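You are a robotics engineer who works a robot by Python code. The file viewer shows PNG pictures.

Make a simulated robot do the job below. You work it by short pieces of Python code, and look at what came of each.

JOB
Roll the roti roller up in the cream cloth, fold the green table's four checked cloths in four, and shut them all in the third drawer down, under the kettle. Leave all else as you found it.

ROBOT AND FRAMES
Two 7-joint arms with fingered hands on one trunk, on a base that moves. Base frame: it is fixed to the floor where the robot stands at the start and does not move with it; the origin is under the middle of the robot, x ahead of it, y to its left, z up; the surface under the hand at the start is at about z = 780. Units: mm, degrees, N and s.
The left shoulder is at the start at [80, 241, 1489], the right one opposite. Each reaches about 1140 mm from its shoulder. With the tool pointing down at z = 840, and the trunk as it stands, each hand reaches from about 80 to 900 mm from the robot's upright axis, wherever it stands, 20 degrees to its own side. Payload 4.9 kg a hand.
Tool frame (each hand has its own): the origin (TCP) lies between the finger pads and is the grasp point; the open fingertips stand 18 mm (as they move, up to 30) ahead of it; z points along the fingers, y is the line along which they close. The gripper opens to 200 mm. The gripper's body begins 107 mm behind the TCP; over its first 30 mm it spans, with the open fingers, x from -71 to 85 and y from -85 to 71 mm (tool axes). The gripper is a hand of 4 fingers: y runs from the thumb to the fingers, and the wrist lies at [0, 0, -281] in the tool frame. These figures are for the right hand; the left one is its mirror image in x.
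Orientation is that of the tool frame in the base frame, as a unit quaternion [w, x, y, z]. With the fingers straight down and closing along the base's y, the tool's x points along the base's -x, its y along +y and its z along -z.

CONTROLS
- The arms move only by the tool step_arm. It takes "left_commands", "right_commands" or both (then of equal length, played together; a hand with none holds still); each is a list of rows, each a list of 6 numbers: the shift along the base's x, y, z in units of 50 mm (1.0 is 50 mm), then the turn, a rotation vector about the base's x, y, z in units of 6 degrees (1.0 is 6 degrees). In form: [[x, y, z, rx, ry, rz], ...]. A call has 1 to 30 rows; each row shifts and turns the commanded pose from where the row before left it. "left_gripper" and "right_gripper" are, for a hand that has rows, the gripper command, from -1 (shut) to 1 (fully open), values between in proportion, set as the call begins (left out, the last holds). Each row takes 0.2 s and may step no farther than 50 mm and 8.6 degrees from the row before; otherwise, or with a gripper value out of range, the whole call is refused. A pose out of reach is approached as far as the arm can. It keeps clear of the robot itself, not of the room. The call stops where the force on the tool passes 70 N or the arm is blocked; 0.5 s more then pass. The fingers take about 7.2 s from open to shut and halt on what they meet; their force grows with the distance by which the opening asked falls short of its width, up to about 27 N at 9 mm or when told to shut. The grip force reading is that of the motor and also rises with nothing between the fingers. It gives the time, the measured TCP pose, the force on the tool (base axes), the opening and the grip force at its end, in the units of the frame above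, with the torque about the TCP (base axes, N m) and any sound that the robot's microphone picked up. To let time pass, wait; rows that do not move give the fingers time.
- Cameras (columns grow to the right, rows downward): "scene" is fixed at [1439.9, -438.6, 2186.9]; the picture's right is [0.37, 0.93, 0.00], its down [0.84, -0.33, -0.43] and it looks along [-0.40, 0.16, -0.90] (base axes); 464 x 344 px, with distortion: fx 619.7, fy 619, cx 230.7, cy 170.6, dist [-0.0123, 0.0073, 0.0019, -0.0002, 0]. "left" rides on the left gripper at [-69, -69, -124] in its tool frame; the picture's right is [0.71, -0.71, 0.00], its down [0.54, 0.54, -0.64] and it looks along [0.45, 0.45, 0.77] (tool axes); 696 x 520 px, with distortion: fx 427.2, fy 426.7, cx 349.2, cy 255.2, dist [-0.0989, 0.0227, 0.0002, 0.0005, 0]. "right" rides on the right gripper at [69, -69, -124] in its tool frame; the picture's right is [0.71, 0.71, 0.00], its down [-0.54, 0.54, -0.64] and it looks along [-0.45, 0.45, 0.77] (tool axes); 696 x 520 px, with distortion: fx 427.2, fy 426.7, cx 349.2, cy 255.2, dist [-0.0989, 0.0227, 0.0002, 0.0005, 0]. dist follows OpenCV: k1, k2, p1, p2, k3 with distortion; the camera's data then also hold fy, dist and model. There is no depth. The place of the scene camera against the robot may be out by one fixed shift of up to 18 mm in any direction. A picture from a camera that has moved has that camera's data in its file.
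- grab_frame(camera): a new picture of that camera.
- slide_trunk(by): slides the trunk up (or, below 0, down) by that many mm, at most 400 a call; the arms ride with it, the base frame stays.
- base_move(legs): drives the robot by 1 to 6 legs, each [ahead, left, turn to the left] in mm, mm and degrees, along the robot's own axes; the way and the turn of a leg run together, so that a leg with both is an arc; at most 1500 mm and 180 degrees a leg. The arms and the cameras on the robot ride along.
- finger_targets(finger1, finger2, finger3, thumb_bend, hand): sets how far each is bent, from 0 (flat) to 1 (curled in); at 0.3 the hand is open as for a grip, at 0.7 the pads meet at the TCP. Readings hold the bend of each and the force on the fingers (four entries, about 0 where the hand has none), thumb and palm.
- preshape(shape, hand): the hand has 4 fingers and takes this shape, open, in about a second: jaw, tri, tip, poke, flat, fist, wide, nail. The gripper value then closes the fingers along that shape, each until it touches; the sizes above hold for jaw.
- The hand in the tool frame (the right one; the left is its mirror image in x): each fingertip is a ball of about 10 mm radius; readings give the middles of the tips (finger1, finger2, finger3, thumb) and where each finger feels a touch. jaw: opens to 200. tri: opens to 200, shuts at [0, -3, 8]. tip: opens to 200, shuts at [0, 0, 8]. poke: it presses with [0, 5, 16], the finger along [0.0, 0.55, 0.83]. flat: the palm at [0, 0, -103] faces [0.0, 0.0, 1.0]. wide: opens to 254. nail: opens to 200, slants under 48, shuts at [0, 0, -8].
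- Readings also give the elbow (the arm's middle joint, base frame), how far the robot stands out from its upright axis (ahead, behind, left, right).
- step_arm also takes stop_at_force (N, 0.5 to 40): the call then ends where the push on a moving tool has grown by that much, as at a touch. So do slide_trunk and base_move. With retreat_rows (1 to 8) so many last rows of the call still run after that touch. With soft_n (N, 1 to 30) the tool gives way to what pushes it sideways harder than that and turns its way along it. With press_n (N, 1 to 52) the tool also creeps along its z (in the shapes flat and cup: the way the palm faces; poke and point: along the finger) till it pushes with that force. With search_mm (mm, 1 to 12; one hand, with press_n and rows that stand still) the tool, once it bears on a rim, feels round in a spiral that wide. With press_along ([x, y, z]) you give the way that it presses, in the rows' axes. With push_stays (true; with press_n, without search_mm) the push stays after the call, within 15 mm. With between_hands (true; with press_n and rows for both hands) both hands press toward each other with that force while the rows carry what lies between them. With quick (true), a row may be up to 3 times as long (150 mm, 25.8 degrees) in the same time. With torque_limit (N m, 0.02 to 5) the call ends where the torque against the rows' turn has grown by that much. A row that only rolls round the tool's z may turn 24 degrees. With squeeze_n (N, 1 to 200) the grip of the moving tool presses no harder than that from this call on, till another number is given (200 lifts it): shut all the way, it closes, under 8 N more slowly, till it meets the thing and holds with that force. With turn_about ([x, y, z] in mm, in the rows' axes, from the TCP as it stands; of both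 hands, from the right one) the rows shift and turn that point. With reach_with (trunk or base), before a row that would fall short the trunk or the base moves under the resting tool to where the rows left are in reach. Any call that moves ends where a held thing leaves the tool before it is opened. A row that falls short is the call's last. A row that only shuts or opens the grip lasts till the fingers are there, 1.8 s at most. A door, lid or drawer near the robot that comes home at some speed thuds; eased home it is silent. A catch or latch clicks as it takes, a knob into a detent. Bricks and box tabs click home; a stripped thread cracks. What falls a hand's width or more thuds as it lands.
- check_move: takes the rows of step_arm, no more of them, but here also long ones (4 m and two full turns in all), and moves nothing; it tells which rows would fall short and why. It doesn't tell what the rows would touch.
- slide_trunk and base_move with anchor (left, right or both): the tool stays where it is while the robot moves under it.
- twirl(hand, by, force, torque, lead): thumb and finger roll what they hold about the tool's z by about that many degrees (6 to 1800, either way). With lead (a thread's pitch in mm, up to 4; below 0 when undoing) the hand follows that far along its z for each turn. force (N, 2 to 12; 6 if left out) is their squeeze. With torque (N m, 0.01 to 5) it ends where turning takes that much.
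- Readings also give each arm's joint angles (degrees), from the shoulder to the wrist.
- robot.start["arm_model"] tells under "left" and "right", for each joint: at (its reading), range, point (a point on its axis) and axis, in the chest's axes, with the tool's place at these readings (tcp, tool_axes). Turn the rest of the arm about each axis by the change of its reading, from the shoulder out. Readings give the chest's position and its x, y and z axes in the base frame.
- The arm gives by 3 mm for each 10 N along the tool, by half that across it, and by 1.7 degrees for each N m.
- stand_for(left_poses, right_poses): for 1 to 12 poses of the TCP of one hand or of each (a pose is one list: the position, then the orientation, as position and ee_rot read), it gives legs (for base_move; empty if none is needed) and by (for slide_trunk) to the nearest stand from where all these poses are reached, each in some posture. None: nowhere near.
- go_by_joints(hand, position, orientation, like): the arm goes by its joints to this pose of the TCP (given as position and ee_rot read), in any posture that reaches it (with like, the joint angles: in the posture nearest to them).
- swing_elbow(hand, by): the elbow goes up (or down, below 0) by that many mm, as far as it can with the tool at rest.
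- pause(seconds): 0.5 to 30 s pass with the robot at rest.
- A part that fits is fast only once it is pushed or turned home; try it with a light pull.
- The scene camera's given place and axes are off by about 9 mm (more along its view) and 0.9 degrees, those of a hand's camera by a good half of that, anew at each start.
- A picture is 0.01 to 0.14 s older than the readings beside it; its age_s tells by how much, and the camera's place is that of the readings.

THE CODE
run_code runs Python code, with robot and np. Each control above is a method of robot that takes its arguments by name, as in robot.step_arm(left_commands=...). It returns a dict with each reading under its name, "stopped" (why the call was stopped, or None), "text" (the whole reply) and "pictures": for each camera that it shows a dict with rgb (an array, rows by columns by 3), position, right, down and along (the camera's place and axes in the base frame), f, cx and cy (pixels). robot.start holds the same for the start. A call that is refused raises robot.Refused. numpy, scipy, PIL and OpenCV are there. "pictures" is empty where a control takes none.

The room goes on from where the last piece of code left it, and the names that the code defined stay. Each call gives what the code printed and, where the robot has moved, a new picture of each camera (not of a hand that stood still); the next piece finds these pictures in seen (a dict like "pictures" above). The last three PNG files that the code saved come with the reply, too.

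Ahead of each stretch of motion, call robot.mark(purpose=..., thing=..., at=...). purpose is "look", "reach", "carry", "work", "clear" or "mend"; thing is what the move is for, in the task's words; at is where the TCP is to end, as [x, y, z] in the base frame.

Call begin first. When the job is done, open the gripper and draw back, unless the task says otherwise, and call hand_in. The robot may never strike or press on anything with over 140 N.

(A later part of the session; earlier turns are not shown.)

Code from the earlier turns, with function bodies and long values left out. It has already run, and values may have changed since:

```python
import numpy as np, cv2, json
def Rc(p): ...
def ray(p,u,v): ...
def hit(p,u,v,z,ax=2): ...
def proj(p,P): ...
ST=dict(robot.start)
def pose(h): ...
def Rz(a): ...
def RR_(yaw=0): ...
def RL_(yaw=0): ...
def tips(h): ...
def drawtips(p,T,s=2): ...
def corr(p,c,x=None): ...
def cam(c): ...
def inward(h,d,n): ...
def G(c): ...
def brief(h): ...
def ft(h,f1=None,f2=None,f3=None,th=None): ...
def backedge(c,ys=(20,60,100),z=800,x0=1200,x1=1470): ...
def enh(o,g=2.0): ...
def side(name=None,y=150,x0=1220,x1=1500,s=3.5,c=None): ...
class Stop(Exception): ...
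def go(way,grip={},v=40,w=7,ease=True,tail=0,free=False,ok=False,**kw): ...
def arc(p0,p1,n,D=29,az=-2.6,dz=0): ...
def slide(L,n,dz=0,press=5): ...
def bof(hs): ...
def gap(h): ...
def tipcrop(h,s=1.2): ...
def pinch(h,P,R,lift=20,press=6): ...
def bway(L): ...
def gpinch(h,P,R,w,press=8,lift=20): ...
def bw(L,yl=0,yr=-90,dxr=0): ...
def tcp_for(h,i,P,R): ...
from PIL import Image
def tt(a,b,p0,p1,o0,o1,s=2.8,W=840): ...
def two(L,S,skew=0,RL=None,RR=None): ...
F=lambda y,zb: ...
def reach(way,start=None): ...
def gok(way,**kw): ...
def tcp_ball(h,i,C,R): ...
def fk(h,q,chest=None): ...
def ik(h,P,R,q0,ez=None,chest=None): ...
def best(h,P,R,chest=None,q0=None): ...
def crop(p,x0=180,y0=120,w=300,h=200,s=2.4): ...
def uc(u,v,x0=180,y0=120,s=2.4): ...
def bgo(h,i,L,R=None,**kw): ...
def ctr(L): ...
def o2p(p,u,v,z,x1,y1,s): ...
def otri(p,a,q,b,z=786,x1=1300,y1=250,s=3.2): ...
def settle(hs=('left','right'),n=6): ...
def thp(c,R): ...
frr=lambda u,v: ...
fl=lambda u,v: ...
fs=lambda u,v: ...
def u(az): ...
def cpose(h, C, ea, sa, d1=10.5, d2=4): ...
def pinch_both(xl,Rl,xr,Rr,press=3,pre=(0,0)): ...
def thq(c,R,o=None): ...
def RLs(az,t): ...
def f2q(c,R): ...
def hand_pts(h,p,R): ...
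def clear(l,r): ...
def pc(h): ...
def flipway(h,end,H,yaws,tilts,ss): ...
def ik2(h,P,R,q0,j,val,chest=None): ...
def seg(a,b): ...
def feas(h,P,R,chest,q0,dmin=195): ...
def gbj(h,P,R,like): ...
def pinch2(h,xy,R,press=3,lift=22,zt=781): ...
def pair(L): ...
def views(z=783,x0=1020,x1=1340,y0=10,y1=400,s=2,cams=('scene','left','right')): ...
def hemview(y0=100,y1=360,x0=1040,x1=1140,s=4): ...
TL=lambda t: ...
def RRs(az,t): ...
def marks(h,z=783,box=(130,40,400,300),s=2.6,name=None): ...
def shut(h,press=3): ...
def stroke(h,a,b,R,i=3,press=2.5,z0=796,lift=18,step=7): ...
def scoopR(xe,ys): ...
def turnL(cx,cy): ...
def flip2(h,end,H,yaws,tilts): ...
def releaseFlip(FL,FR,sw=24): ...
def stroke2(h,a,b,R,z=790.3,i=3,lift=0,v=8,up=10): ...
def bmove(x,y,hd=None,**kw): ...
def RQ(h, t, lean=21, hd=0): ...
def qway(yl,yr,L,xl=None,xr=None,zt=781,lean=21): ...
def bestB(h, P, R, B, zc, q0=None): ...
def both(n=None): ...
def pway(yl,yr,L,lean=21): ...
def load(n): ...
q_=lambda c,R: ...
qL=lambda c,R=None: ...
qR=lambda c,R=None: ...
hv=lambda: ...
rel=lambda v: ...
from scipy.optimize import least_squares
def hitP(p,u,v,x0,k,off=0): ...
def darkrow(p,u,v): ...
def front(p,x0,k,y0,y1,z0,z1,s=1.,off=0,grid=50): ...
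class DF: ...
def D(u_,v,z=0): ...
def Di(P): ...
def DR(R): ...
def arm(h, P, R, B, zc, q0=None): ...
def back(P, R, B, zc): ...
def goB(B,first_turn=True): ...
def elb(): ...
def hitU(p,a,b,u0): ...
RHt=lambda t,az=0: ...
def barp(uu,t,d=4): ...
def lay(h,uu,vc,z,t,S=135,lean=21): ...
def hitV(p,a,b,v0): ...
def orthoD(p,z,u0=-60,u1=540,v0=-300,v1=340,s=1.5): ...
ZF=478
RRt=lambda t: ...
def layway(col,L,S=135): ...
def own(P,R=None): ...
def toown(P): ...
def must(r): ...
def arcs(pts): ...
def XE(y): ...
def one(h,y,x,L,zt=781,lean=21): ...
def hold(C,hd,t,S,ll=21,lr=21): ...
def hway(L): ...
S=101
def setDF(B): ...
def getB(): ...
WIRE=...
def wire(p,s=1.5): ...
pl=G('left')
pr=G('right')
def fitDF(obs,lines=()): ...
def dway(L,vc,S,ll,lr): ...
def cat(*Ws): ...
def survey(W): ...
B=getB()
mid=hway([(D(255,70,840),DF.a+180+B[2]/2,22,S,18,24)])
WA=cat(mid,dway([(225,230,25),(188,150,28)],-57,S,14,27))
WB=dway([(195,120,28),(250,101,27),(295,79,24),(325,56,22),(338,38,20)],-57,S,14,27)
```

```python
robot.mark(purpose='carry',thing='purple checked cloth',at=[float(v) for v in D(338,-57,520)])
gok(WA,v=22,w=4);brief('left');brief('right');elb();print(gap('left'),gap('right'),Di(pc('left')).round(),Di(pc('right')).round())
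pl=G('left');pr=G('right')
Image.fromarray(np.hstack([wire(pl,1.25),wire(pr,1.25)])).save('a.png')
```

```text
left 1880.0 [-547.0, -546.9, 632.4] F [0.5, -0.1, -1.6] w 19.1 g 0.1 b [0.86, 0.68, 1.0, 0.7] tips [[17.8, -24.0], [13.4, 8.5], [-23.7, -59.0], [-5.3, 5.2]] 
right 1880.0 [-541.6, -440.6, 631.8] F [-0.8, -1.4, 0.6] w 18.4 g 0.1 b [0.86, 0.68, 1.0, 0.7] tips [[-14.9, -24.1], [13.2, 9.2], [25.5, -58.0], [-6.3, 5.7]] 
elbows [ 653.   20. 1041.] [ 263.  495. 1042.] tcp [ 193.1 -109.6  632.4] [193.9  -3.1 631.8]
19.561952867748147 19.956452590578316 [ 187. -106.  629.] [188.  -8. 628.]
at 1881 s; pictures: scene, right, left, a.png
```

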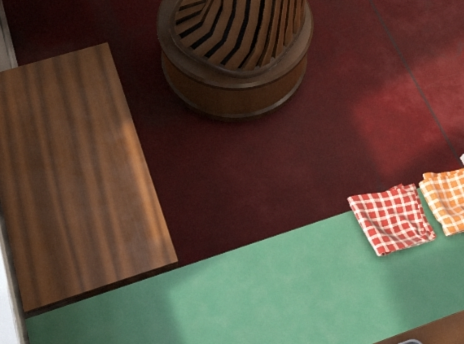

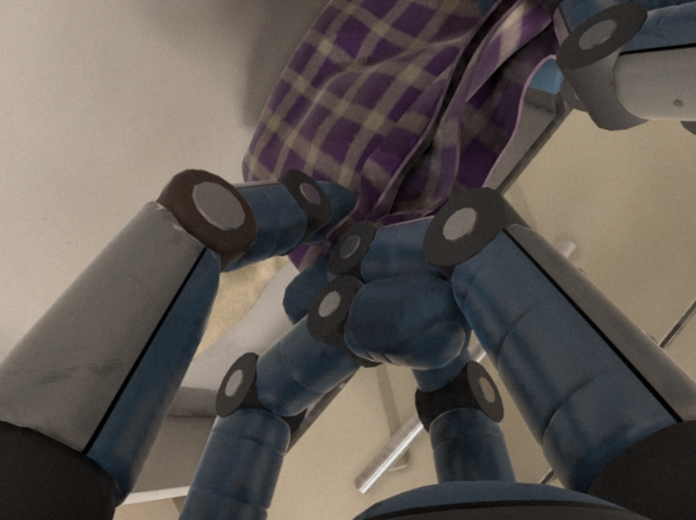

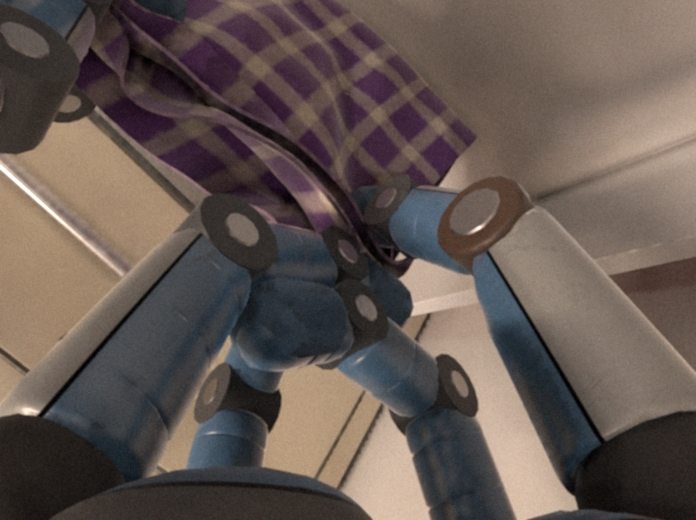

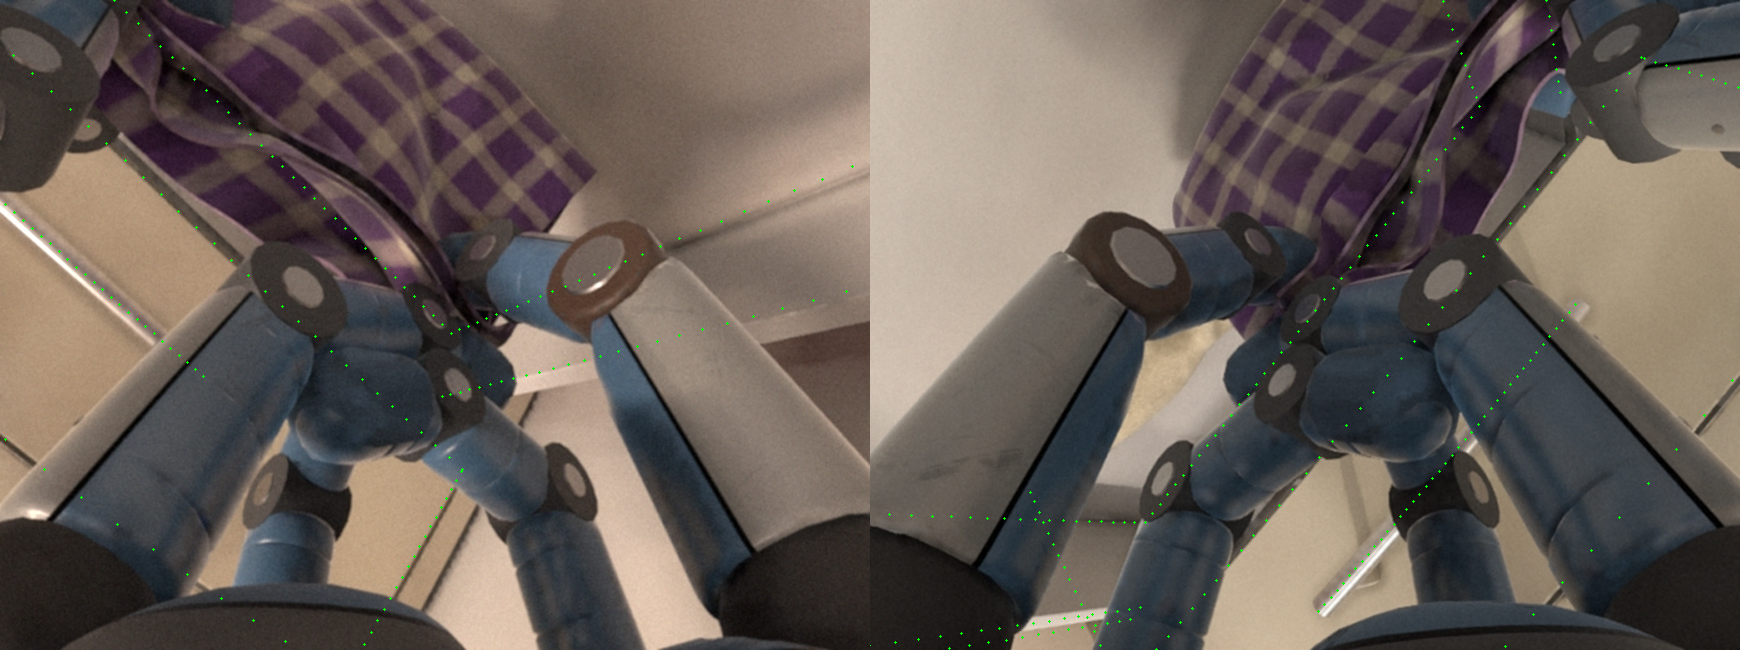

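```python
print([Di(hit(pl,477,141,z)).round() for z in (485,500,515)],[Di(hit(pr,245,170,z)).round() for z in (485,500,515)])
S=103
WB=dway([(195,120,28),(250,101,27),(295,79,24),(325,56,22),(338,40,20)],-57,S,14,27)
gok({h:WB[h][:3] for h in WB},v=12,w=4);f0=np.hstack([G('left')['rgb'],G('right')['rgb']])
r=gok({h:WB[h][3:] for h in WB},v=8,w=4,stop_at_force=8,ok=True);brief('left');brief('right');elb()
pl=G('left');pr=G('right')
Image.fromarray(np.vstack([f0,np.hstack([pl['rgb'],pr['rgb']])])).save('a.png')
```

```text
[array([ 165., -149.,  485.]), array([ 175., -144.,  500.]), array([ 184., -139.,  515.])] [array([133.,   9., 485.]), array([145.,   8., 500.]), array([156.,   7., 515.])]
left 1886.4 [-397.3, -554.9, 523.7] F [1.3, 1.4, -1.7] w 19.1 g 0.0 b [0.86, 0.68, 1.0, 0.7] tips [[17.8, -24.0], [13.4, 8.5], [-23.7, -59.0], [-5.3, 5.2]] 
right 1886.4 [-392.0, -446.4, 522.8] F [-1.1, -1.2, 0.8] w 18.4 g 0.1 b [0.86, 0.68, 1.0, 0.7] tips [[-14.9, -24.1], [13.2, 9.2], [25.5, -58.0], [-6.3, 5.7]] 
elbows [742.  18. 990.] [348. 469. 984.] tcp [ 343.1 -111.   523.7] [343.6  -2.4 522.8]
at 1886 s; pictures: scene, right, left, a.png
```

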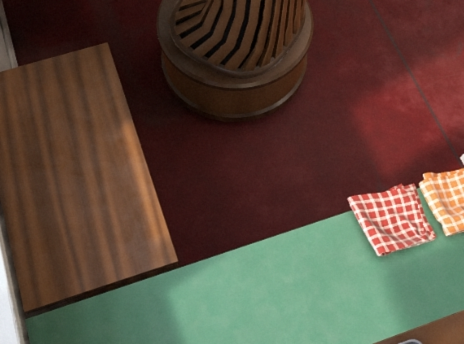

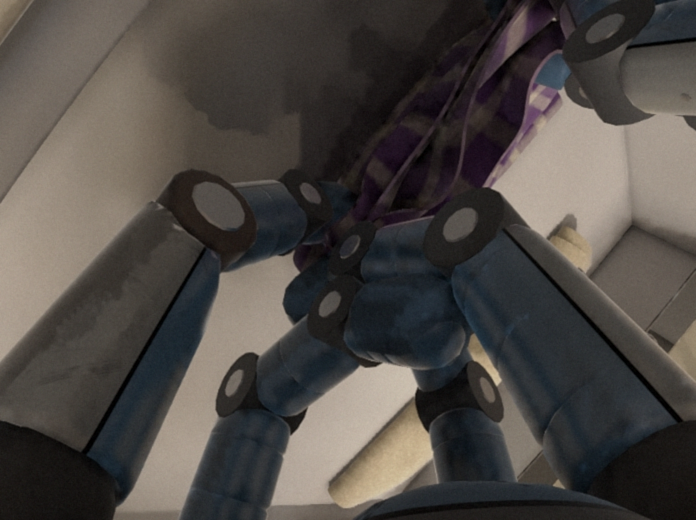

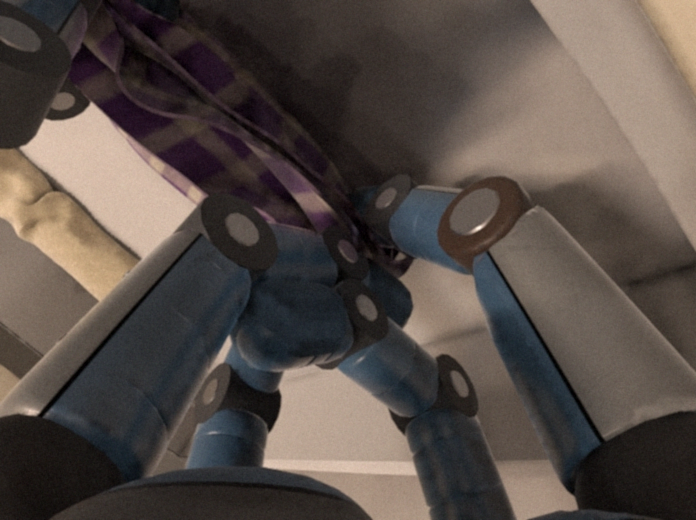

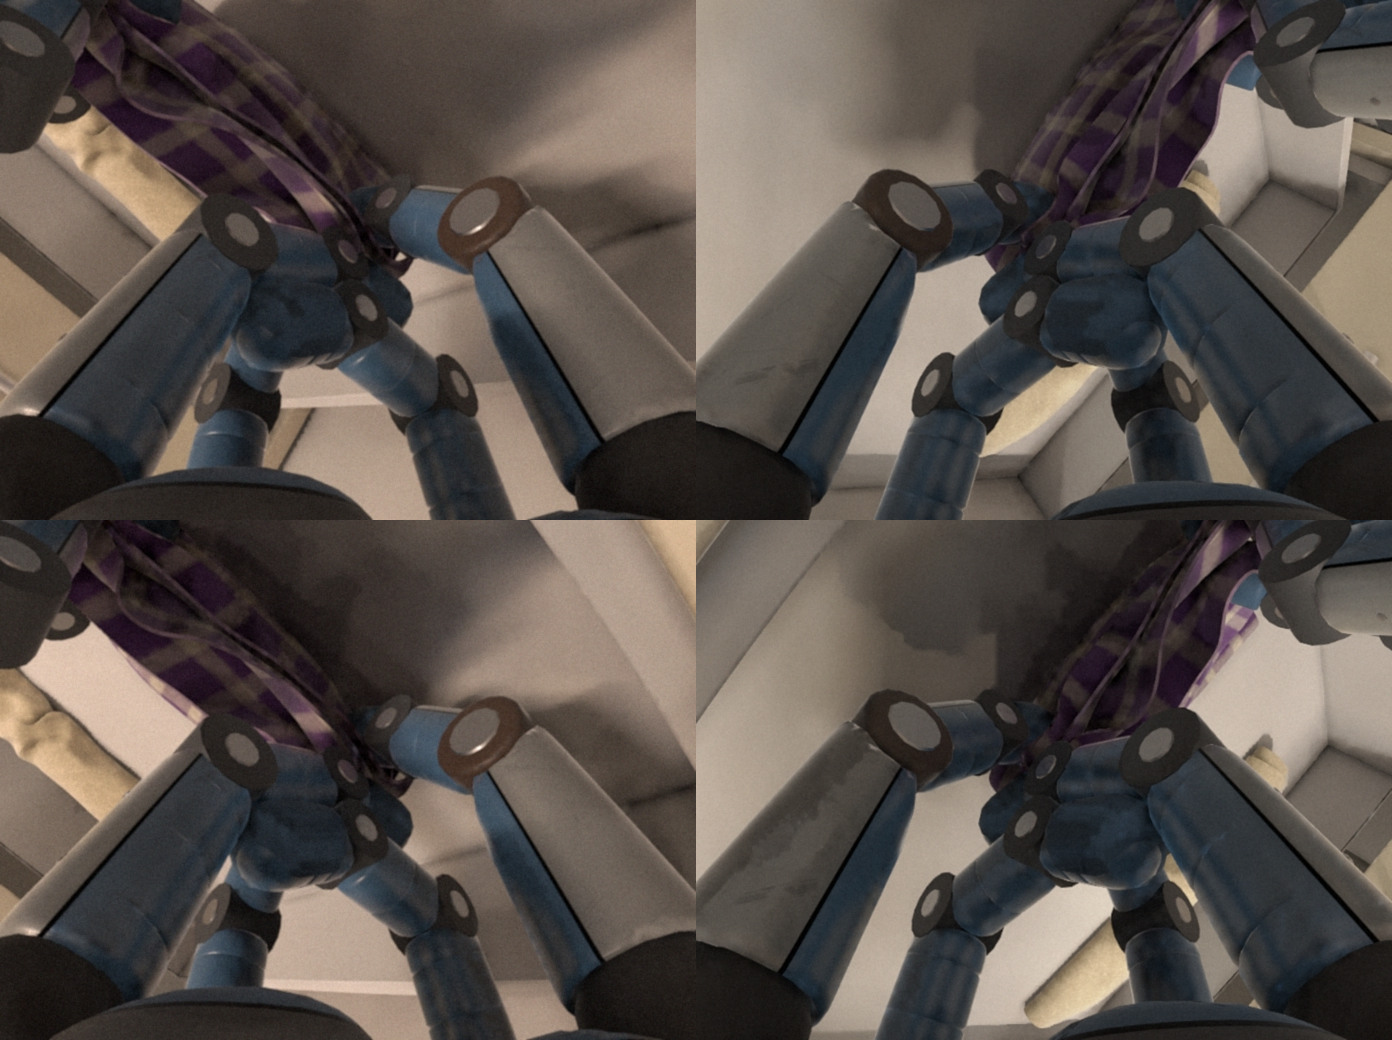

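```python
P_,R_=pose('right')
def toolhit(p,uv,x):
    o=R_.inv().apply(p['position']-P_);r=R_.inv().apply(ray(p,*uv));return o+r*(x-o[0])/r[0]
for n,uv in (('.70',(215,202)),('.65',(168,170)),('.62',(137,152)),('.53',(50,110))):
    k=toolhit(pr,uv,13);k[0]=0;print(n,k.round(),Di(P_+R_.apply(k)).round(),Di(pose('left')[0]+pose('left')[1].apply(k)).round())
print(Di(pl['position']).round(),Di(pr['position']).round())
Image.fromarray(np.hstack([wire(pl,1.25),wire(pr,1.25)])).save('a.png')
```

```text
.70 [  0. -51. -48.] [406.  20. 546.] [ 407. -123.  550.]
.65 [  0. -62. -49.] [417.  20. 542.] [ 418. -123.  547.]
.62 [  0. -69. -50.] [423.  20. 541.] [ 424. -123.  546.]
.53 [  0. -84. -54.] [439.  22. 540.] [ 440. -124.  545.]
[454. -75. 629.] [453.  -6. 632.]
at 1886 s; pictures: a.png
```

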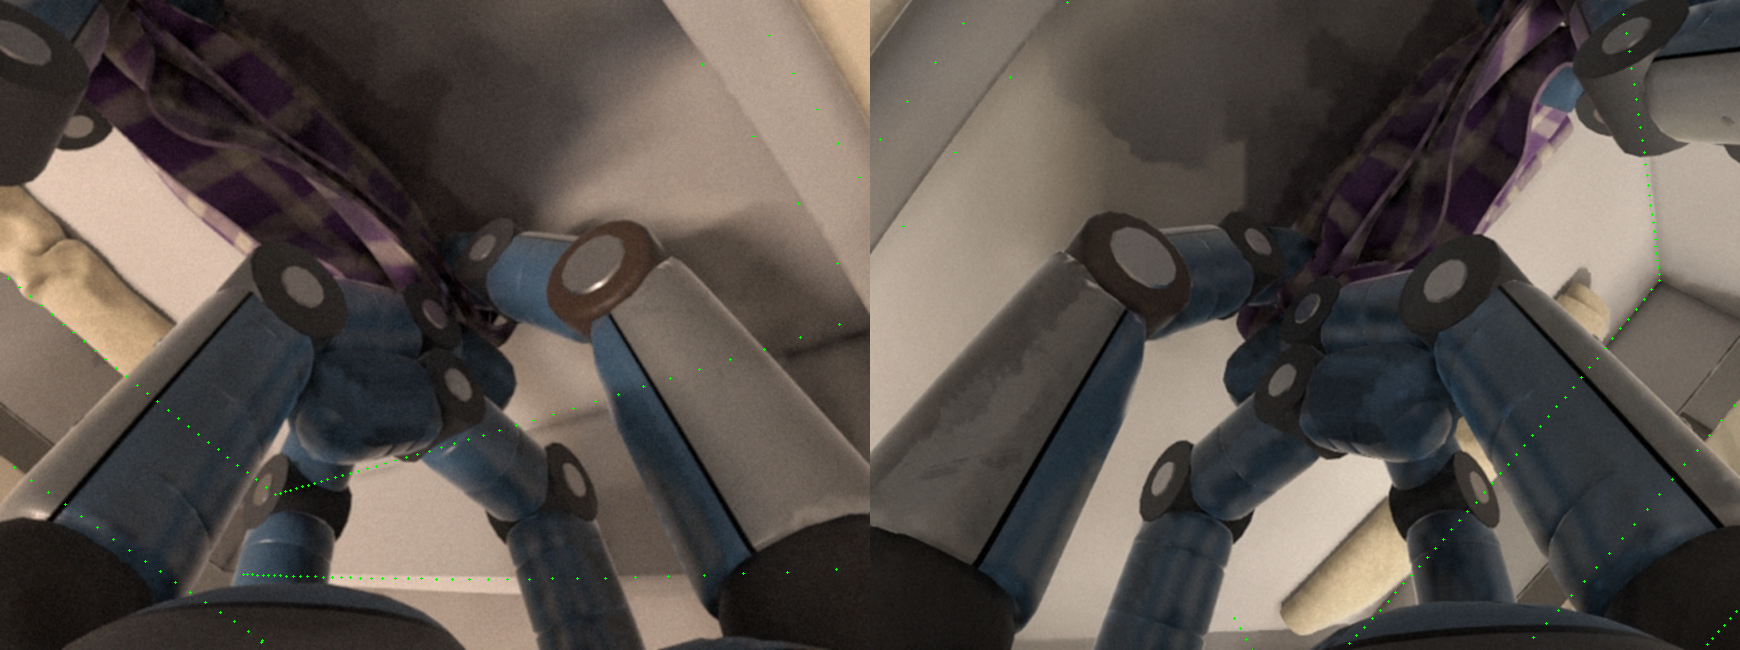

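```python
robot.mark(purpose='clear',thing='purple checked cloth',at=[float(v) for v in D(345,-20,760)])
ft('left',None,.66,None,.635);ft('right',None,.66,None,.635)
f0=np.hstack([G('left')['rgb'],G('right')['rgb']])
gok(dway([(342,58,20),(350,85,20)],-57,S+4,14,27),v=7,w=4)
f1=np.hstack([G('left')['rgb'],G('right')['rgb']]);brief('left');brief('right')
Image.fromarray(np.vstack([f0,f1])).save('a.png')
```

```text
left 1887.7 [-397.5, -555.1, 523.9] F [1.4, 1.2, -1.7] w 25.6 g 0.0 b [0.86, 0.66, 1.0, 0.64] tips [[15.6, -24.3], [19.4, 8.4], [-23.7, -59.0], [-22.5, 5.4]] 
right 1888.9 [-392.5, -446.3, 523.0] F [-1.1, -1.1, 0.8] w 25.6 g 0.2 b [0.86, 0.66, 1.0, 0.64] tips [[-14.9, -24.1], [19.3, 9.7], [25.5, -58.0], [-22.3, 4.6]] 
left 1892.5 [-385.0, -557.2, 567.6] F [2.0, 0.6, -2.4] w 24.8 g 0.2 b [0.86, 0.66, 1.0, 0.64] tips [[15.6, -24.3], [20.1, 9.1], [-23.7, -59.0], [-22.6, 3.4]] 
right 1892.5 [-380.3, -444.4, 568.5] F [-0.4, 0.2, -1.6] w 24.8 g 0.0 b [0.86, 0.66, 1.0, 0.64] tips [[-14.9, -24.1], [19.3, 9.7], [25.5, -58.0], [-22.3, 4.6]]
at 1893 s; pictures: scene, right, left, a.png
```

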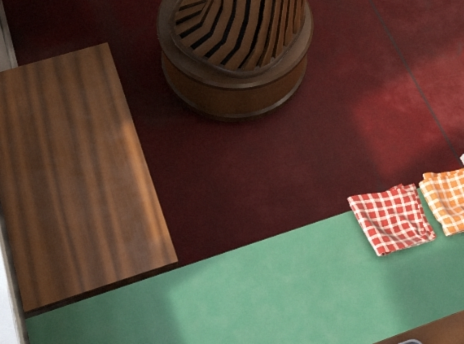

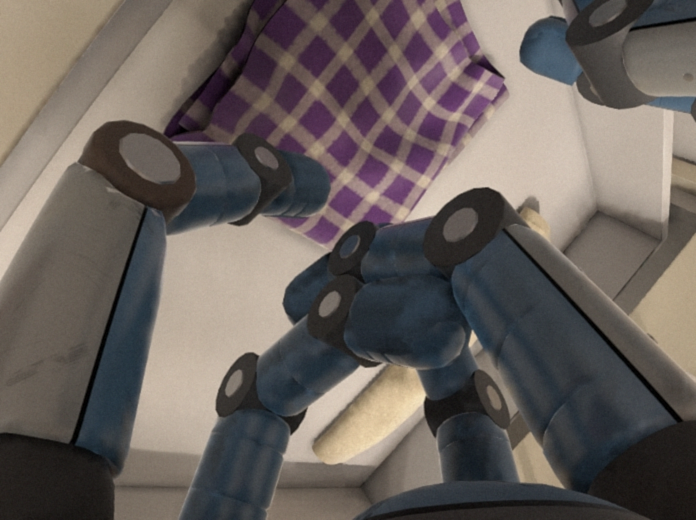

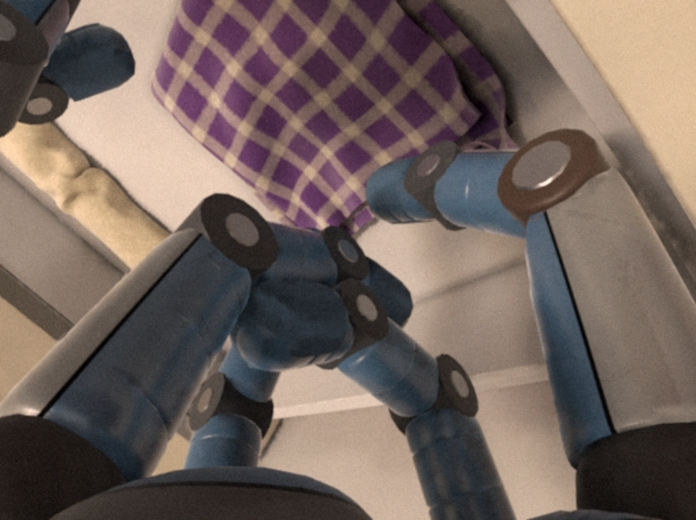

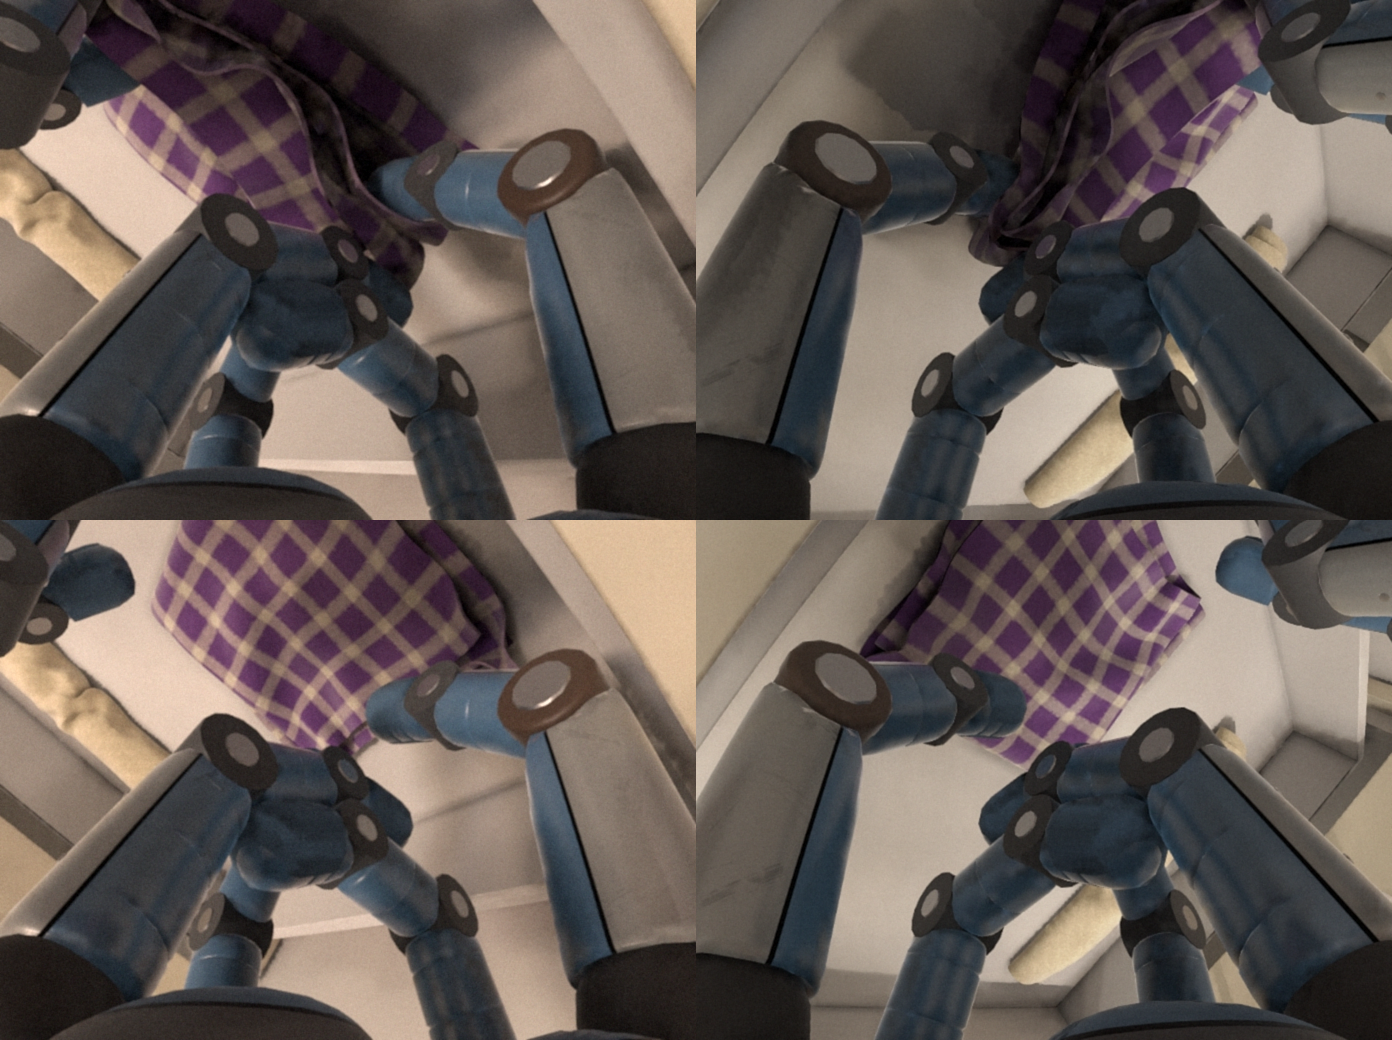

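```python
gok(dway([(345,190,18)],-50,S+10,17,24),v=22,w=4)
pl=G('left');pr=G('right')
Image.fromarray(np.hstack([orthoD(p_,ZF+10,u0=150,u1=460,v0=-220,v1=100,s=2.6) for p_ in (pl,pr)])).save('a.png')
```

```text
at 1894 s; pictures: scene, right, left, a.png
```

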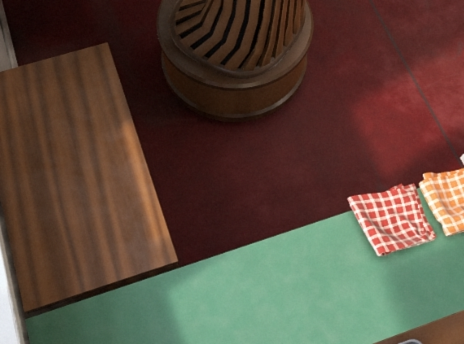

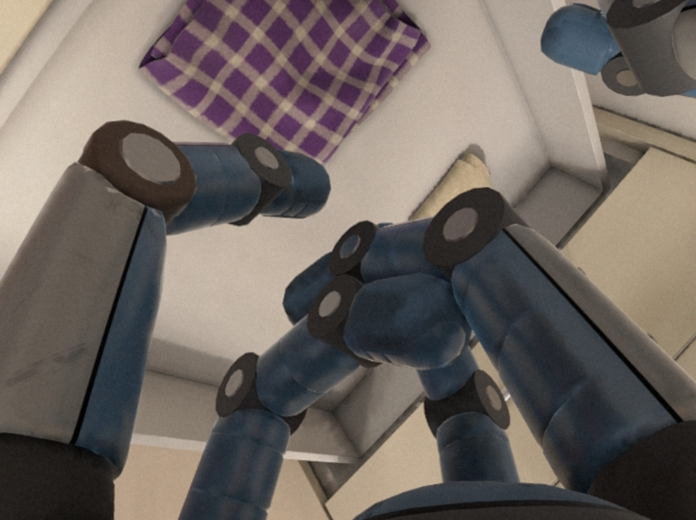

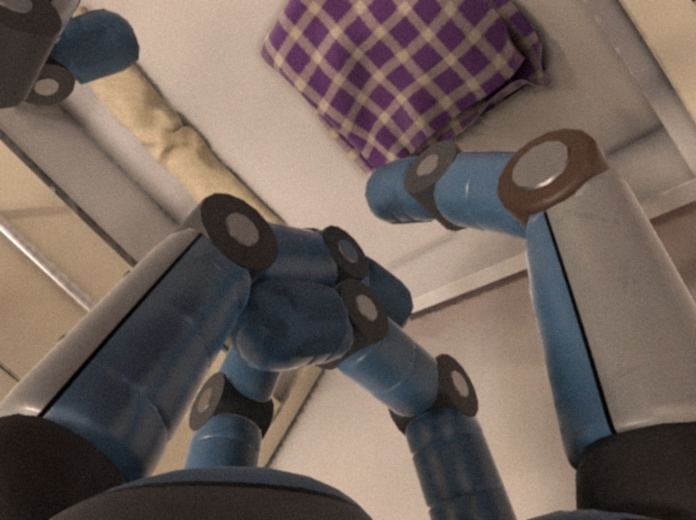

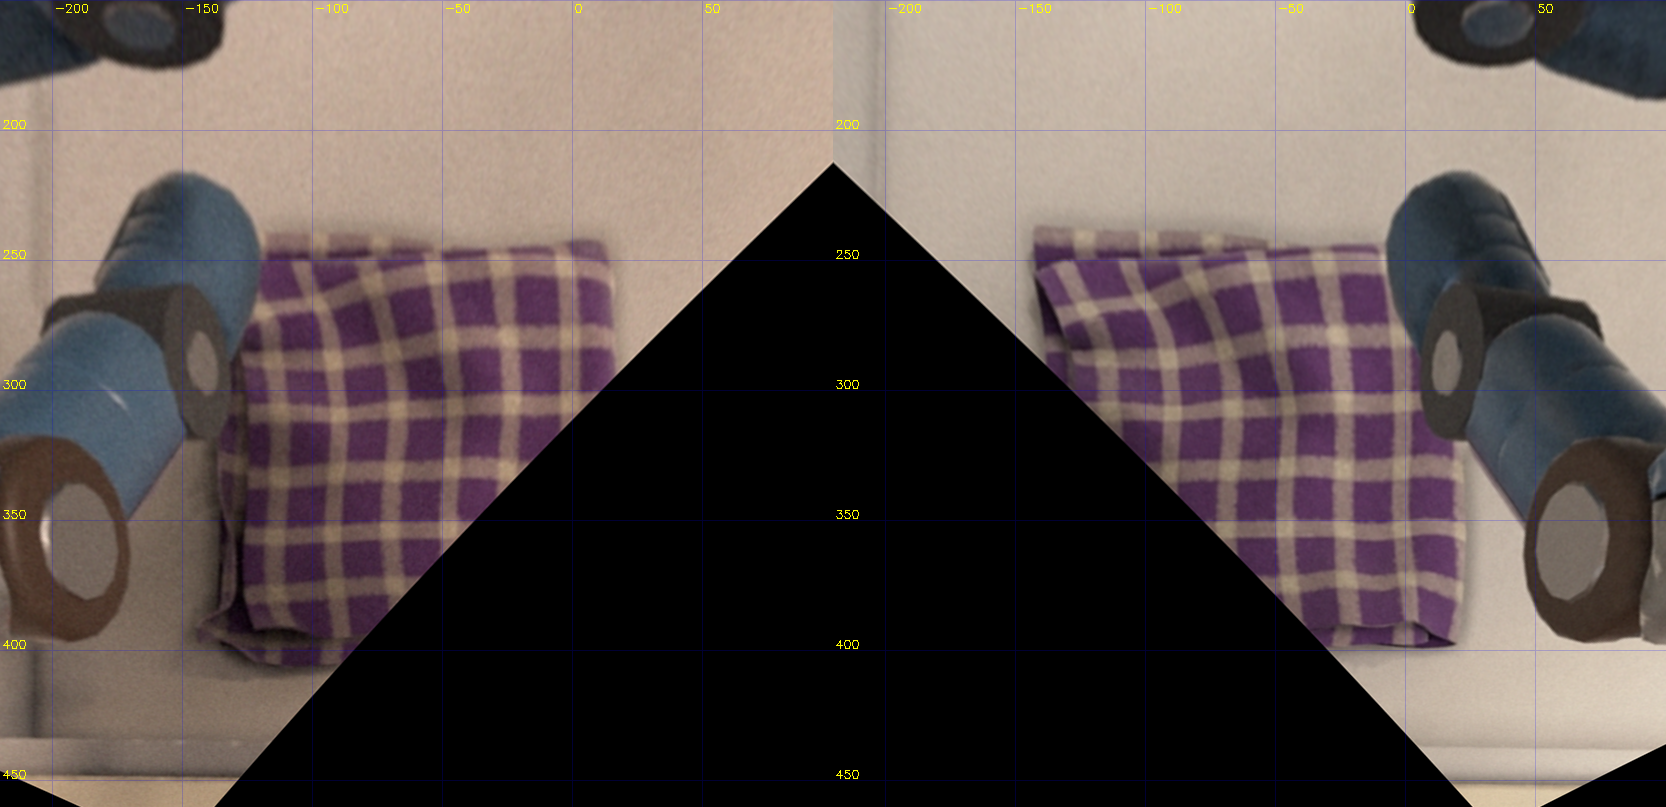

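```python
def travel(z=895,t=15,x=610,S_=124):
    return {h:[own(*thq((x,y,z),RQ(h,t)))] for h,y in (('left',S_/2),('right',-S_/2))}
robot.mark(purpose='reach',thing='red checked cloth',at=[1030,145,880])
W=travel();survey(W)
ft('left',None,.53,None,.50);ft('right',None,.53,None,.50)
gok(W,v=32,w=6);elb()
ft('left',None,None,None,.625);ft('right',None,None,None,.625)
if Di(ST['left_elbow'])[1]>-110:
    must(robot.base_move(legs=arcs([(290,200,-108),(378,143,-108)])));print(ST['robot x, y, heading'],ST['clock'])
    P=views(z=781,x0=940,x1=1260,y0=-20,y1=440,s=2.4)
```

```text
left [(28, 119, [781, -30, 1035], 0.0)]
right [(28, 119, [132, 786, 1176], 0.0)]
clear [67]
left 1895.6 [-390.1, -552.8, 674.0] F [1.1, 0.3, -1.4] w 49.0 g 0.1 b [0.86, 0.58, 1.0, 0.5] tips [[15.6, -24.3], [41.4, 6.9], [-23.7, -59.0], [-54.3, 6.0]] 
right 1896.9 [-385.3, -435.1, 673.0] F [-0.5, 0.8, -1.9] w 49.3 g 0.1 b [0.86, 0.56, 1.0, 0.5] tips [[-14.9, -24.1], [43.8, 8.7], [25.5, -58.0], [-55.1, 6.2]] 
elbows [ 785.  -55. 1086.] [ 118.  779. 1237.] tcp [299.  156.7 907.7] [223.5 259.3 908.1]
left 1901.8 [-429.4, -286.5, 907.9] F [-0.1, -0.2, -1.1] w 31.7 g 0.0 b [0.86, 0.53, 1.0, 0.62] tips [[15.6, -24.3], [52.1, 8.1], [-23.7, -59.0], [-30.9, 8.0]] 
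right 1902.8 [-500.6, -179.7, 908.2] F [0.6, 1.7, -0.6] w 32.0 g 0.1 b [0.86, 0.53, 1.0, 0.63] tips [[-14.9, -24.1], [51.9, 8.1], [25.5, -58.0], [-30.5, 8.5]] 
[378.4, 153.3, 4.9] 1912.0
at 1912 s; pictures: scene, right, left, s.png, l.png, r.png
```

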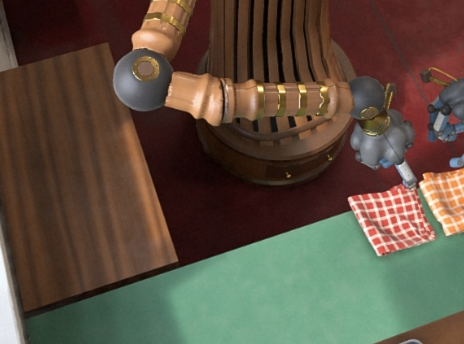

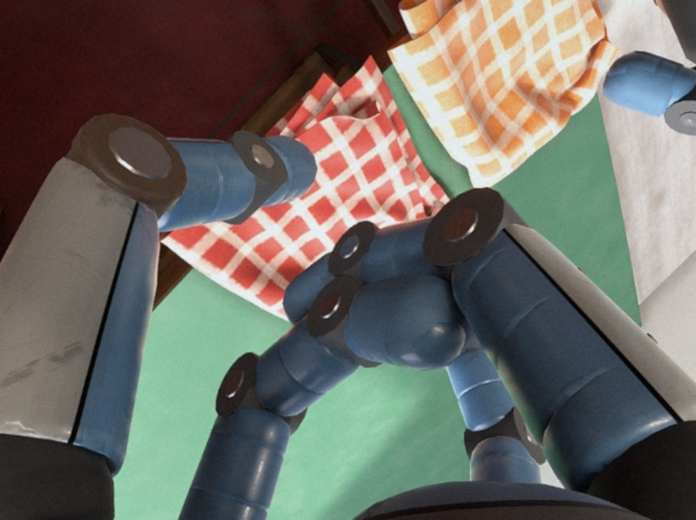

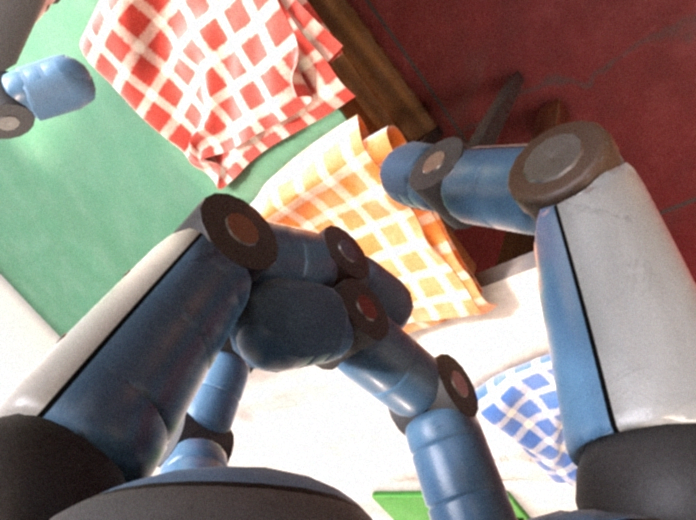

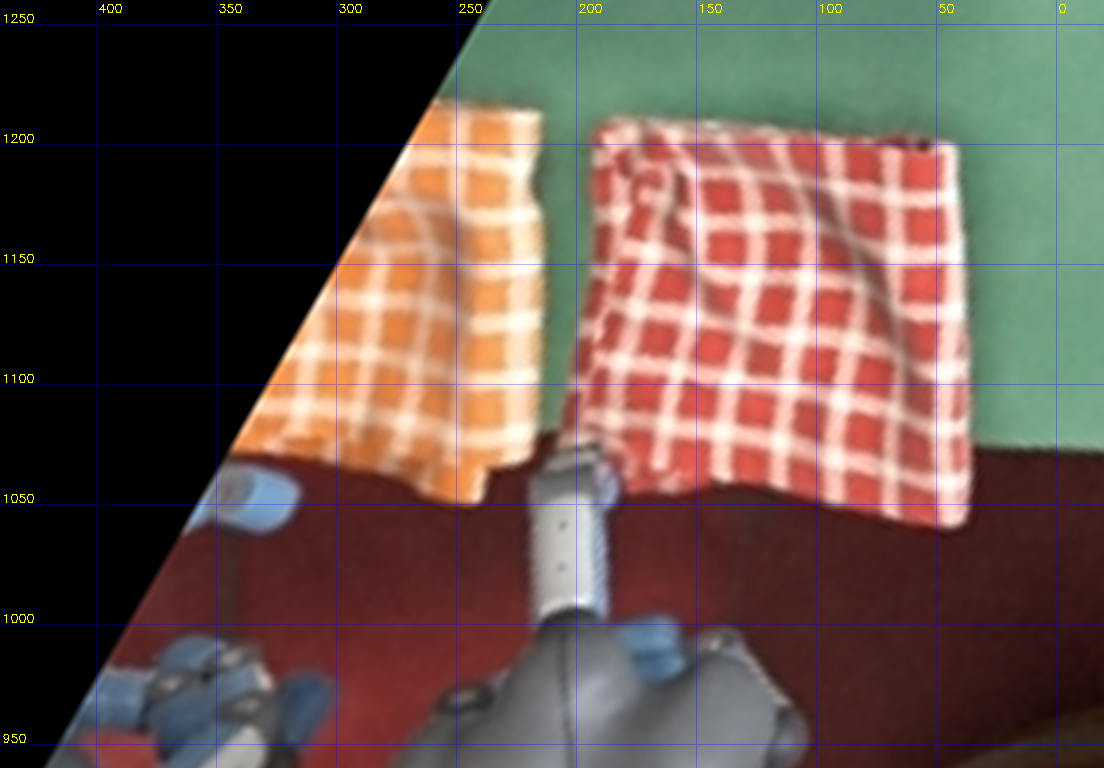

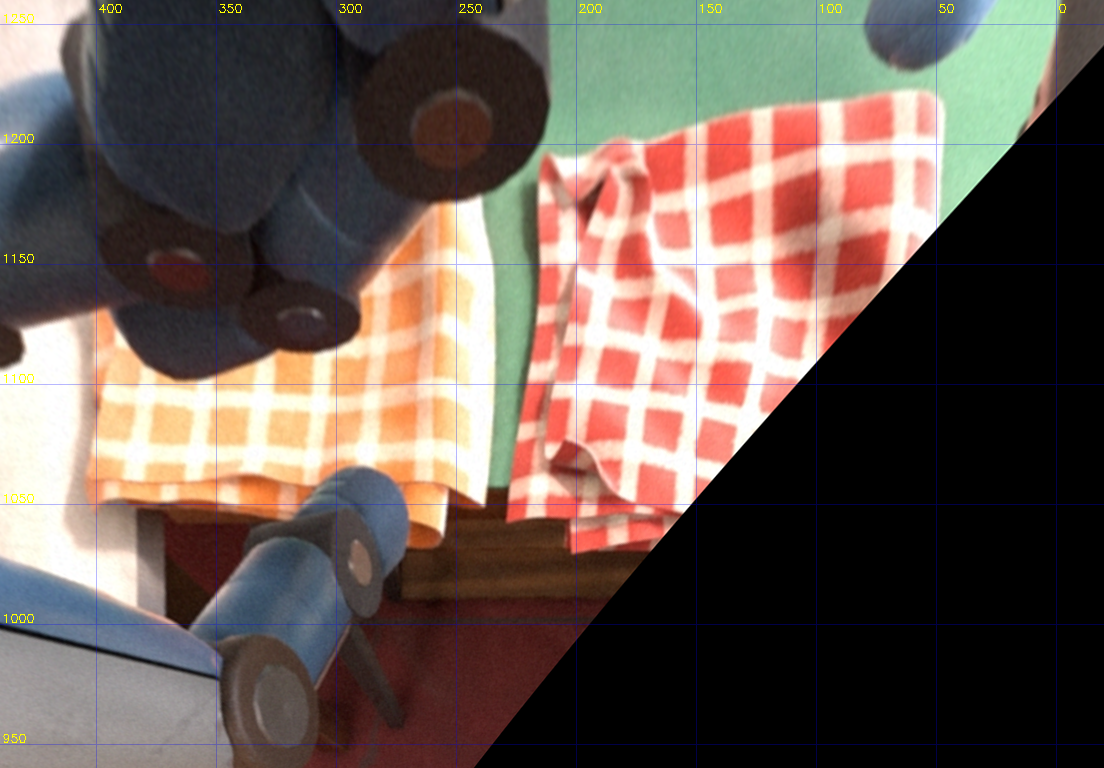

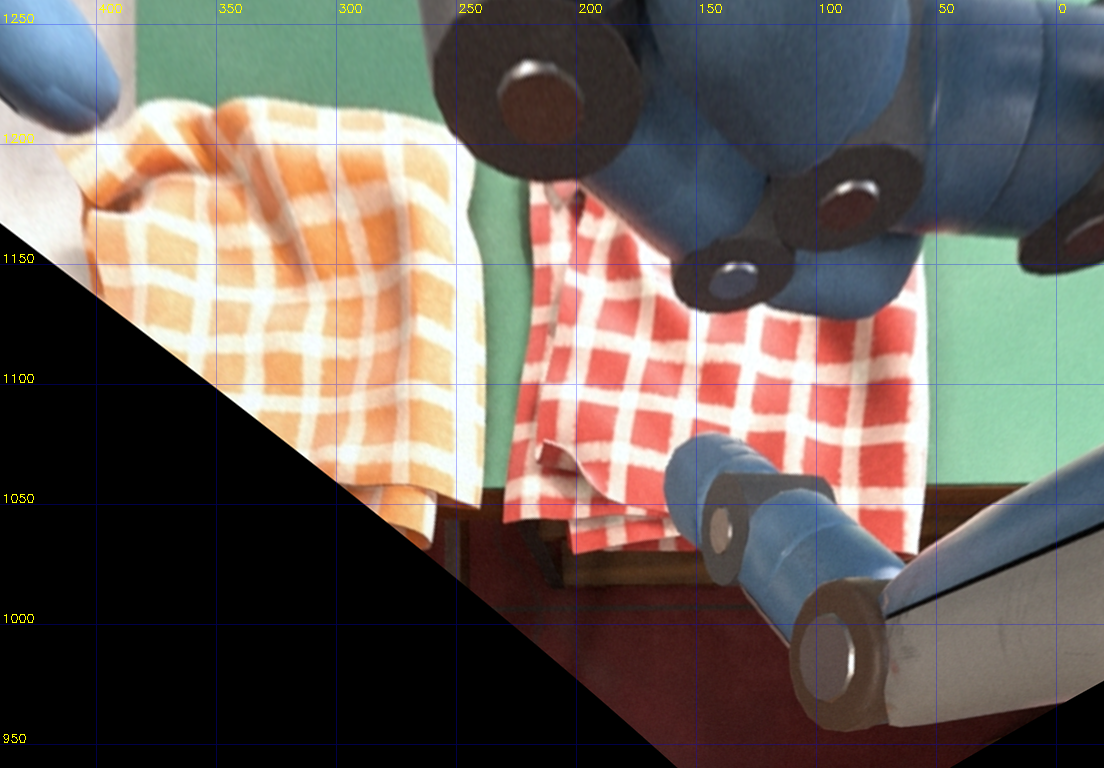

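```python
E0=[1058.3,-.007];yl,yr=175,81;LN=24
robot.mark(purpose='reach',thing='red checked cloth',at=[1083,128,803])
W=qway(yl,yr,[(-48,835,24)],lean=LN);survey(qway(yl,yr,[(-48,835,24),(-48,757,50),(-1,795,6)],lean=LN))
gok(W,v=25,w=6)
P=views(z=781,x0=990,x1=1140,y0=0,y1=280,s=3.6,cams=('left','right'))
```

```text
left [(32, 115, [1416, 1146, 1039], 0.0), (30, 117, [1303, 1137, 943], 0.0), (41, 91, [1458, 1086, 1035], 0.0)]
right [(24, 123, [1499, 86, 1175], 0.0), (23, 124, [1346, 98, 985], 0.0), (45, 101, [1503, 155, 1060], 0.0)]
clear [47, 47, 47]
at 1914 s; pictures: scene, right, left, l.png, r.png
```

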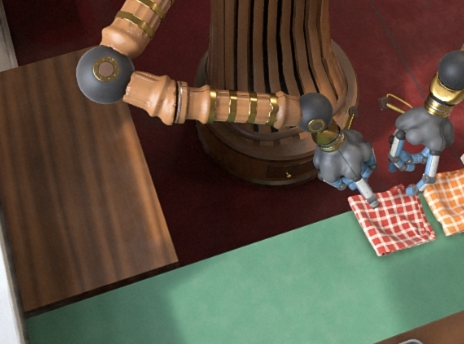

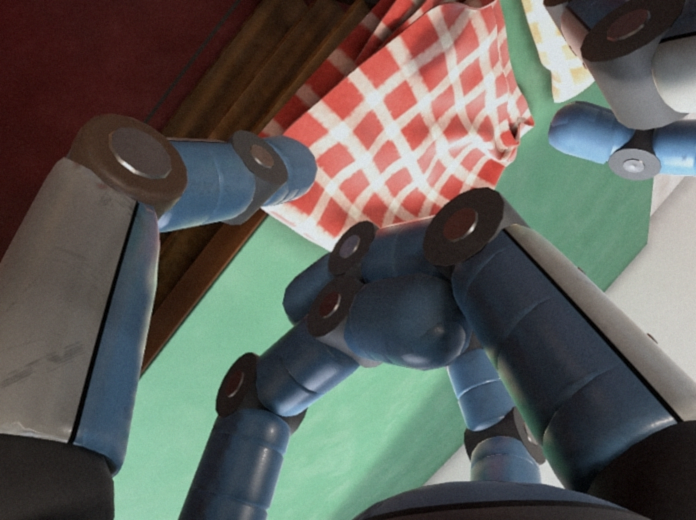

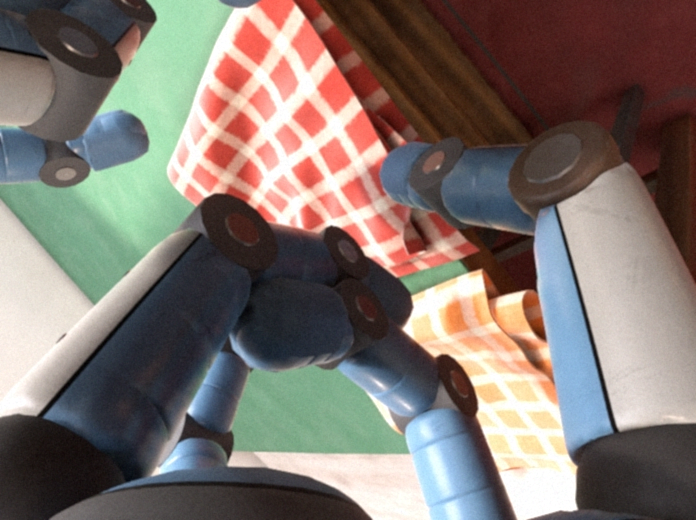

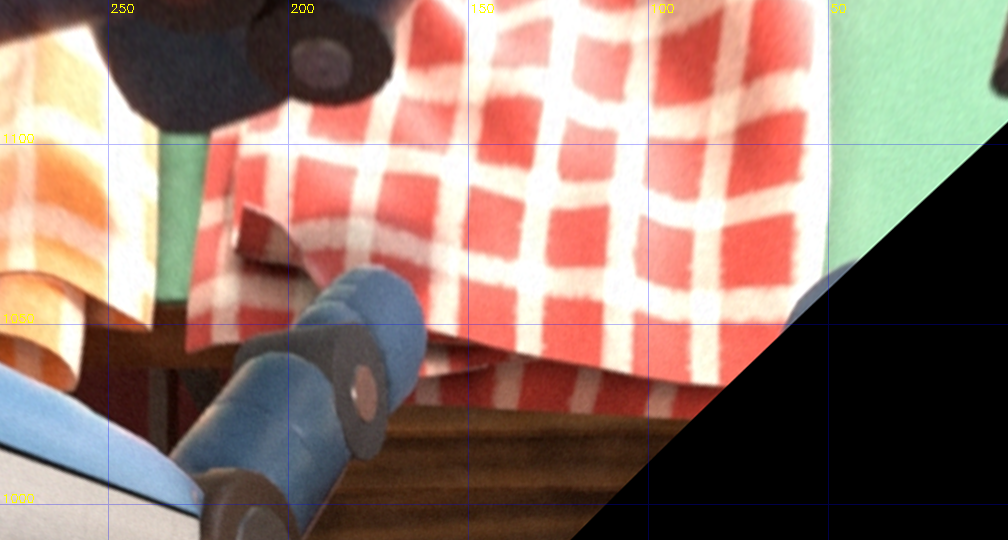

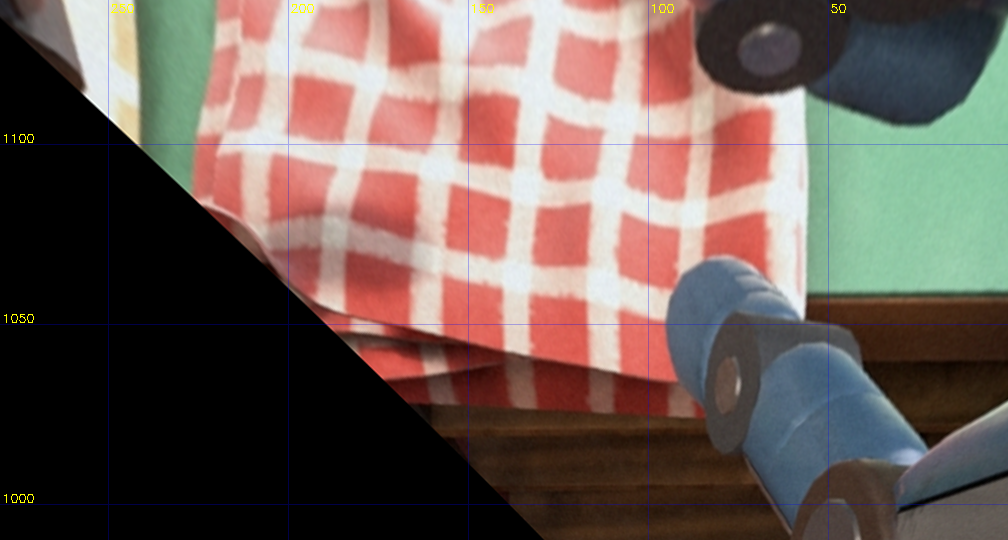

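```python
xl,xr=1056.5,1057.5
gok(qway(yl,yr,[(-52,795,44),(-48,755,50),(-25,753,50),(-10.6,756,50)],xl,xr,lean=LN),v=12,w=6);brief('left');brief('right');fr=[both()]
gok(qway(yl,yr,[(-10.4,781,46),(-8.5,787.5,38),(-5.7,791.5,28),(-3.2,794.5,17)],xl,xr,lean=LN),v=7,w=5);brief('left');brief('right');fr.append(both())
Image.fromarray(np.vstack(fr)).save('o.png')
```

```text
left 1916.1 [1059.3, 177.7, 779.8] F [-1.0, -0.2, -2.6] w 31.7 g 0.1 b [0.86, 0.53, 1.0, 0.62] tips [[17.3, -23.7], [52.1, 8.1], [-23.7, -59.0], [-30.9, 8.0]] 
right 1916.1 [1059.5, 79.1, 779.9] F [-0.6, -0.5, 0.3] w 31.7 g 0.1 b [0.86, 0.53, 1.0, 0.63] tips [[-14.9, -24.1], [51.9, 8.1], [25.5, -58.0], [-29.0, 7.6]] 
left 1920.2 [1077.7, 178.6, 807.3] F [-1.2, 0.0, -2.6] w 31.7 g 0.0 b [0.86, 0.53, 1.0, 0.62] tips [[17.3, -23.7], [52.1, 8.1], [-23.7, -59.0], [-30.9, 8.0]] 
right 1920.2 [1078.6, 78.8, 808.4] F [-2.3, -1.9, -1.5] w 31.7 g 0.0 b [0.86, 0.53, 1.0, 0.63] tips [[-14.9, -24.1], [51.9, 8.1], [25.5, -58.0], [-29.0, 7.6]]
at 1920 s; pictures: scene, right, left, o.png
```

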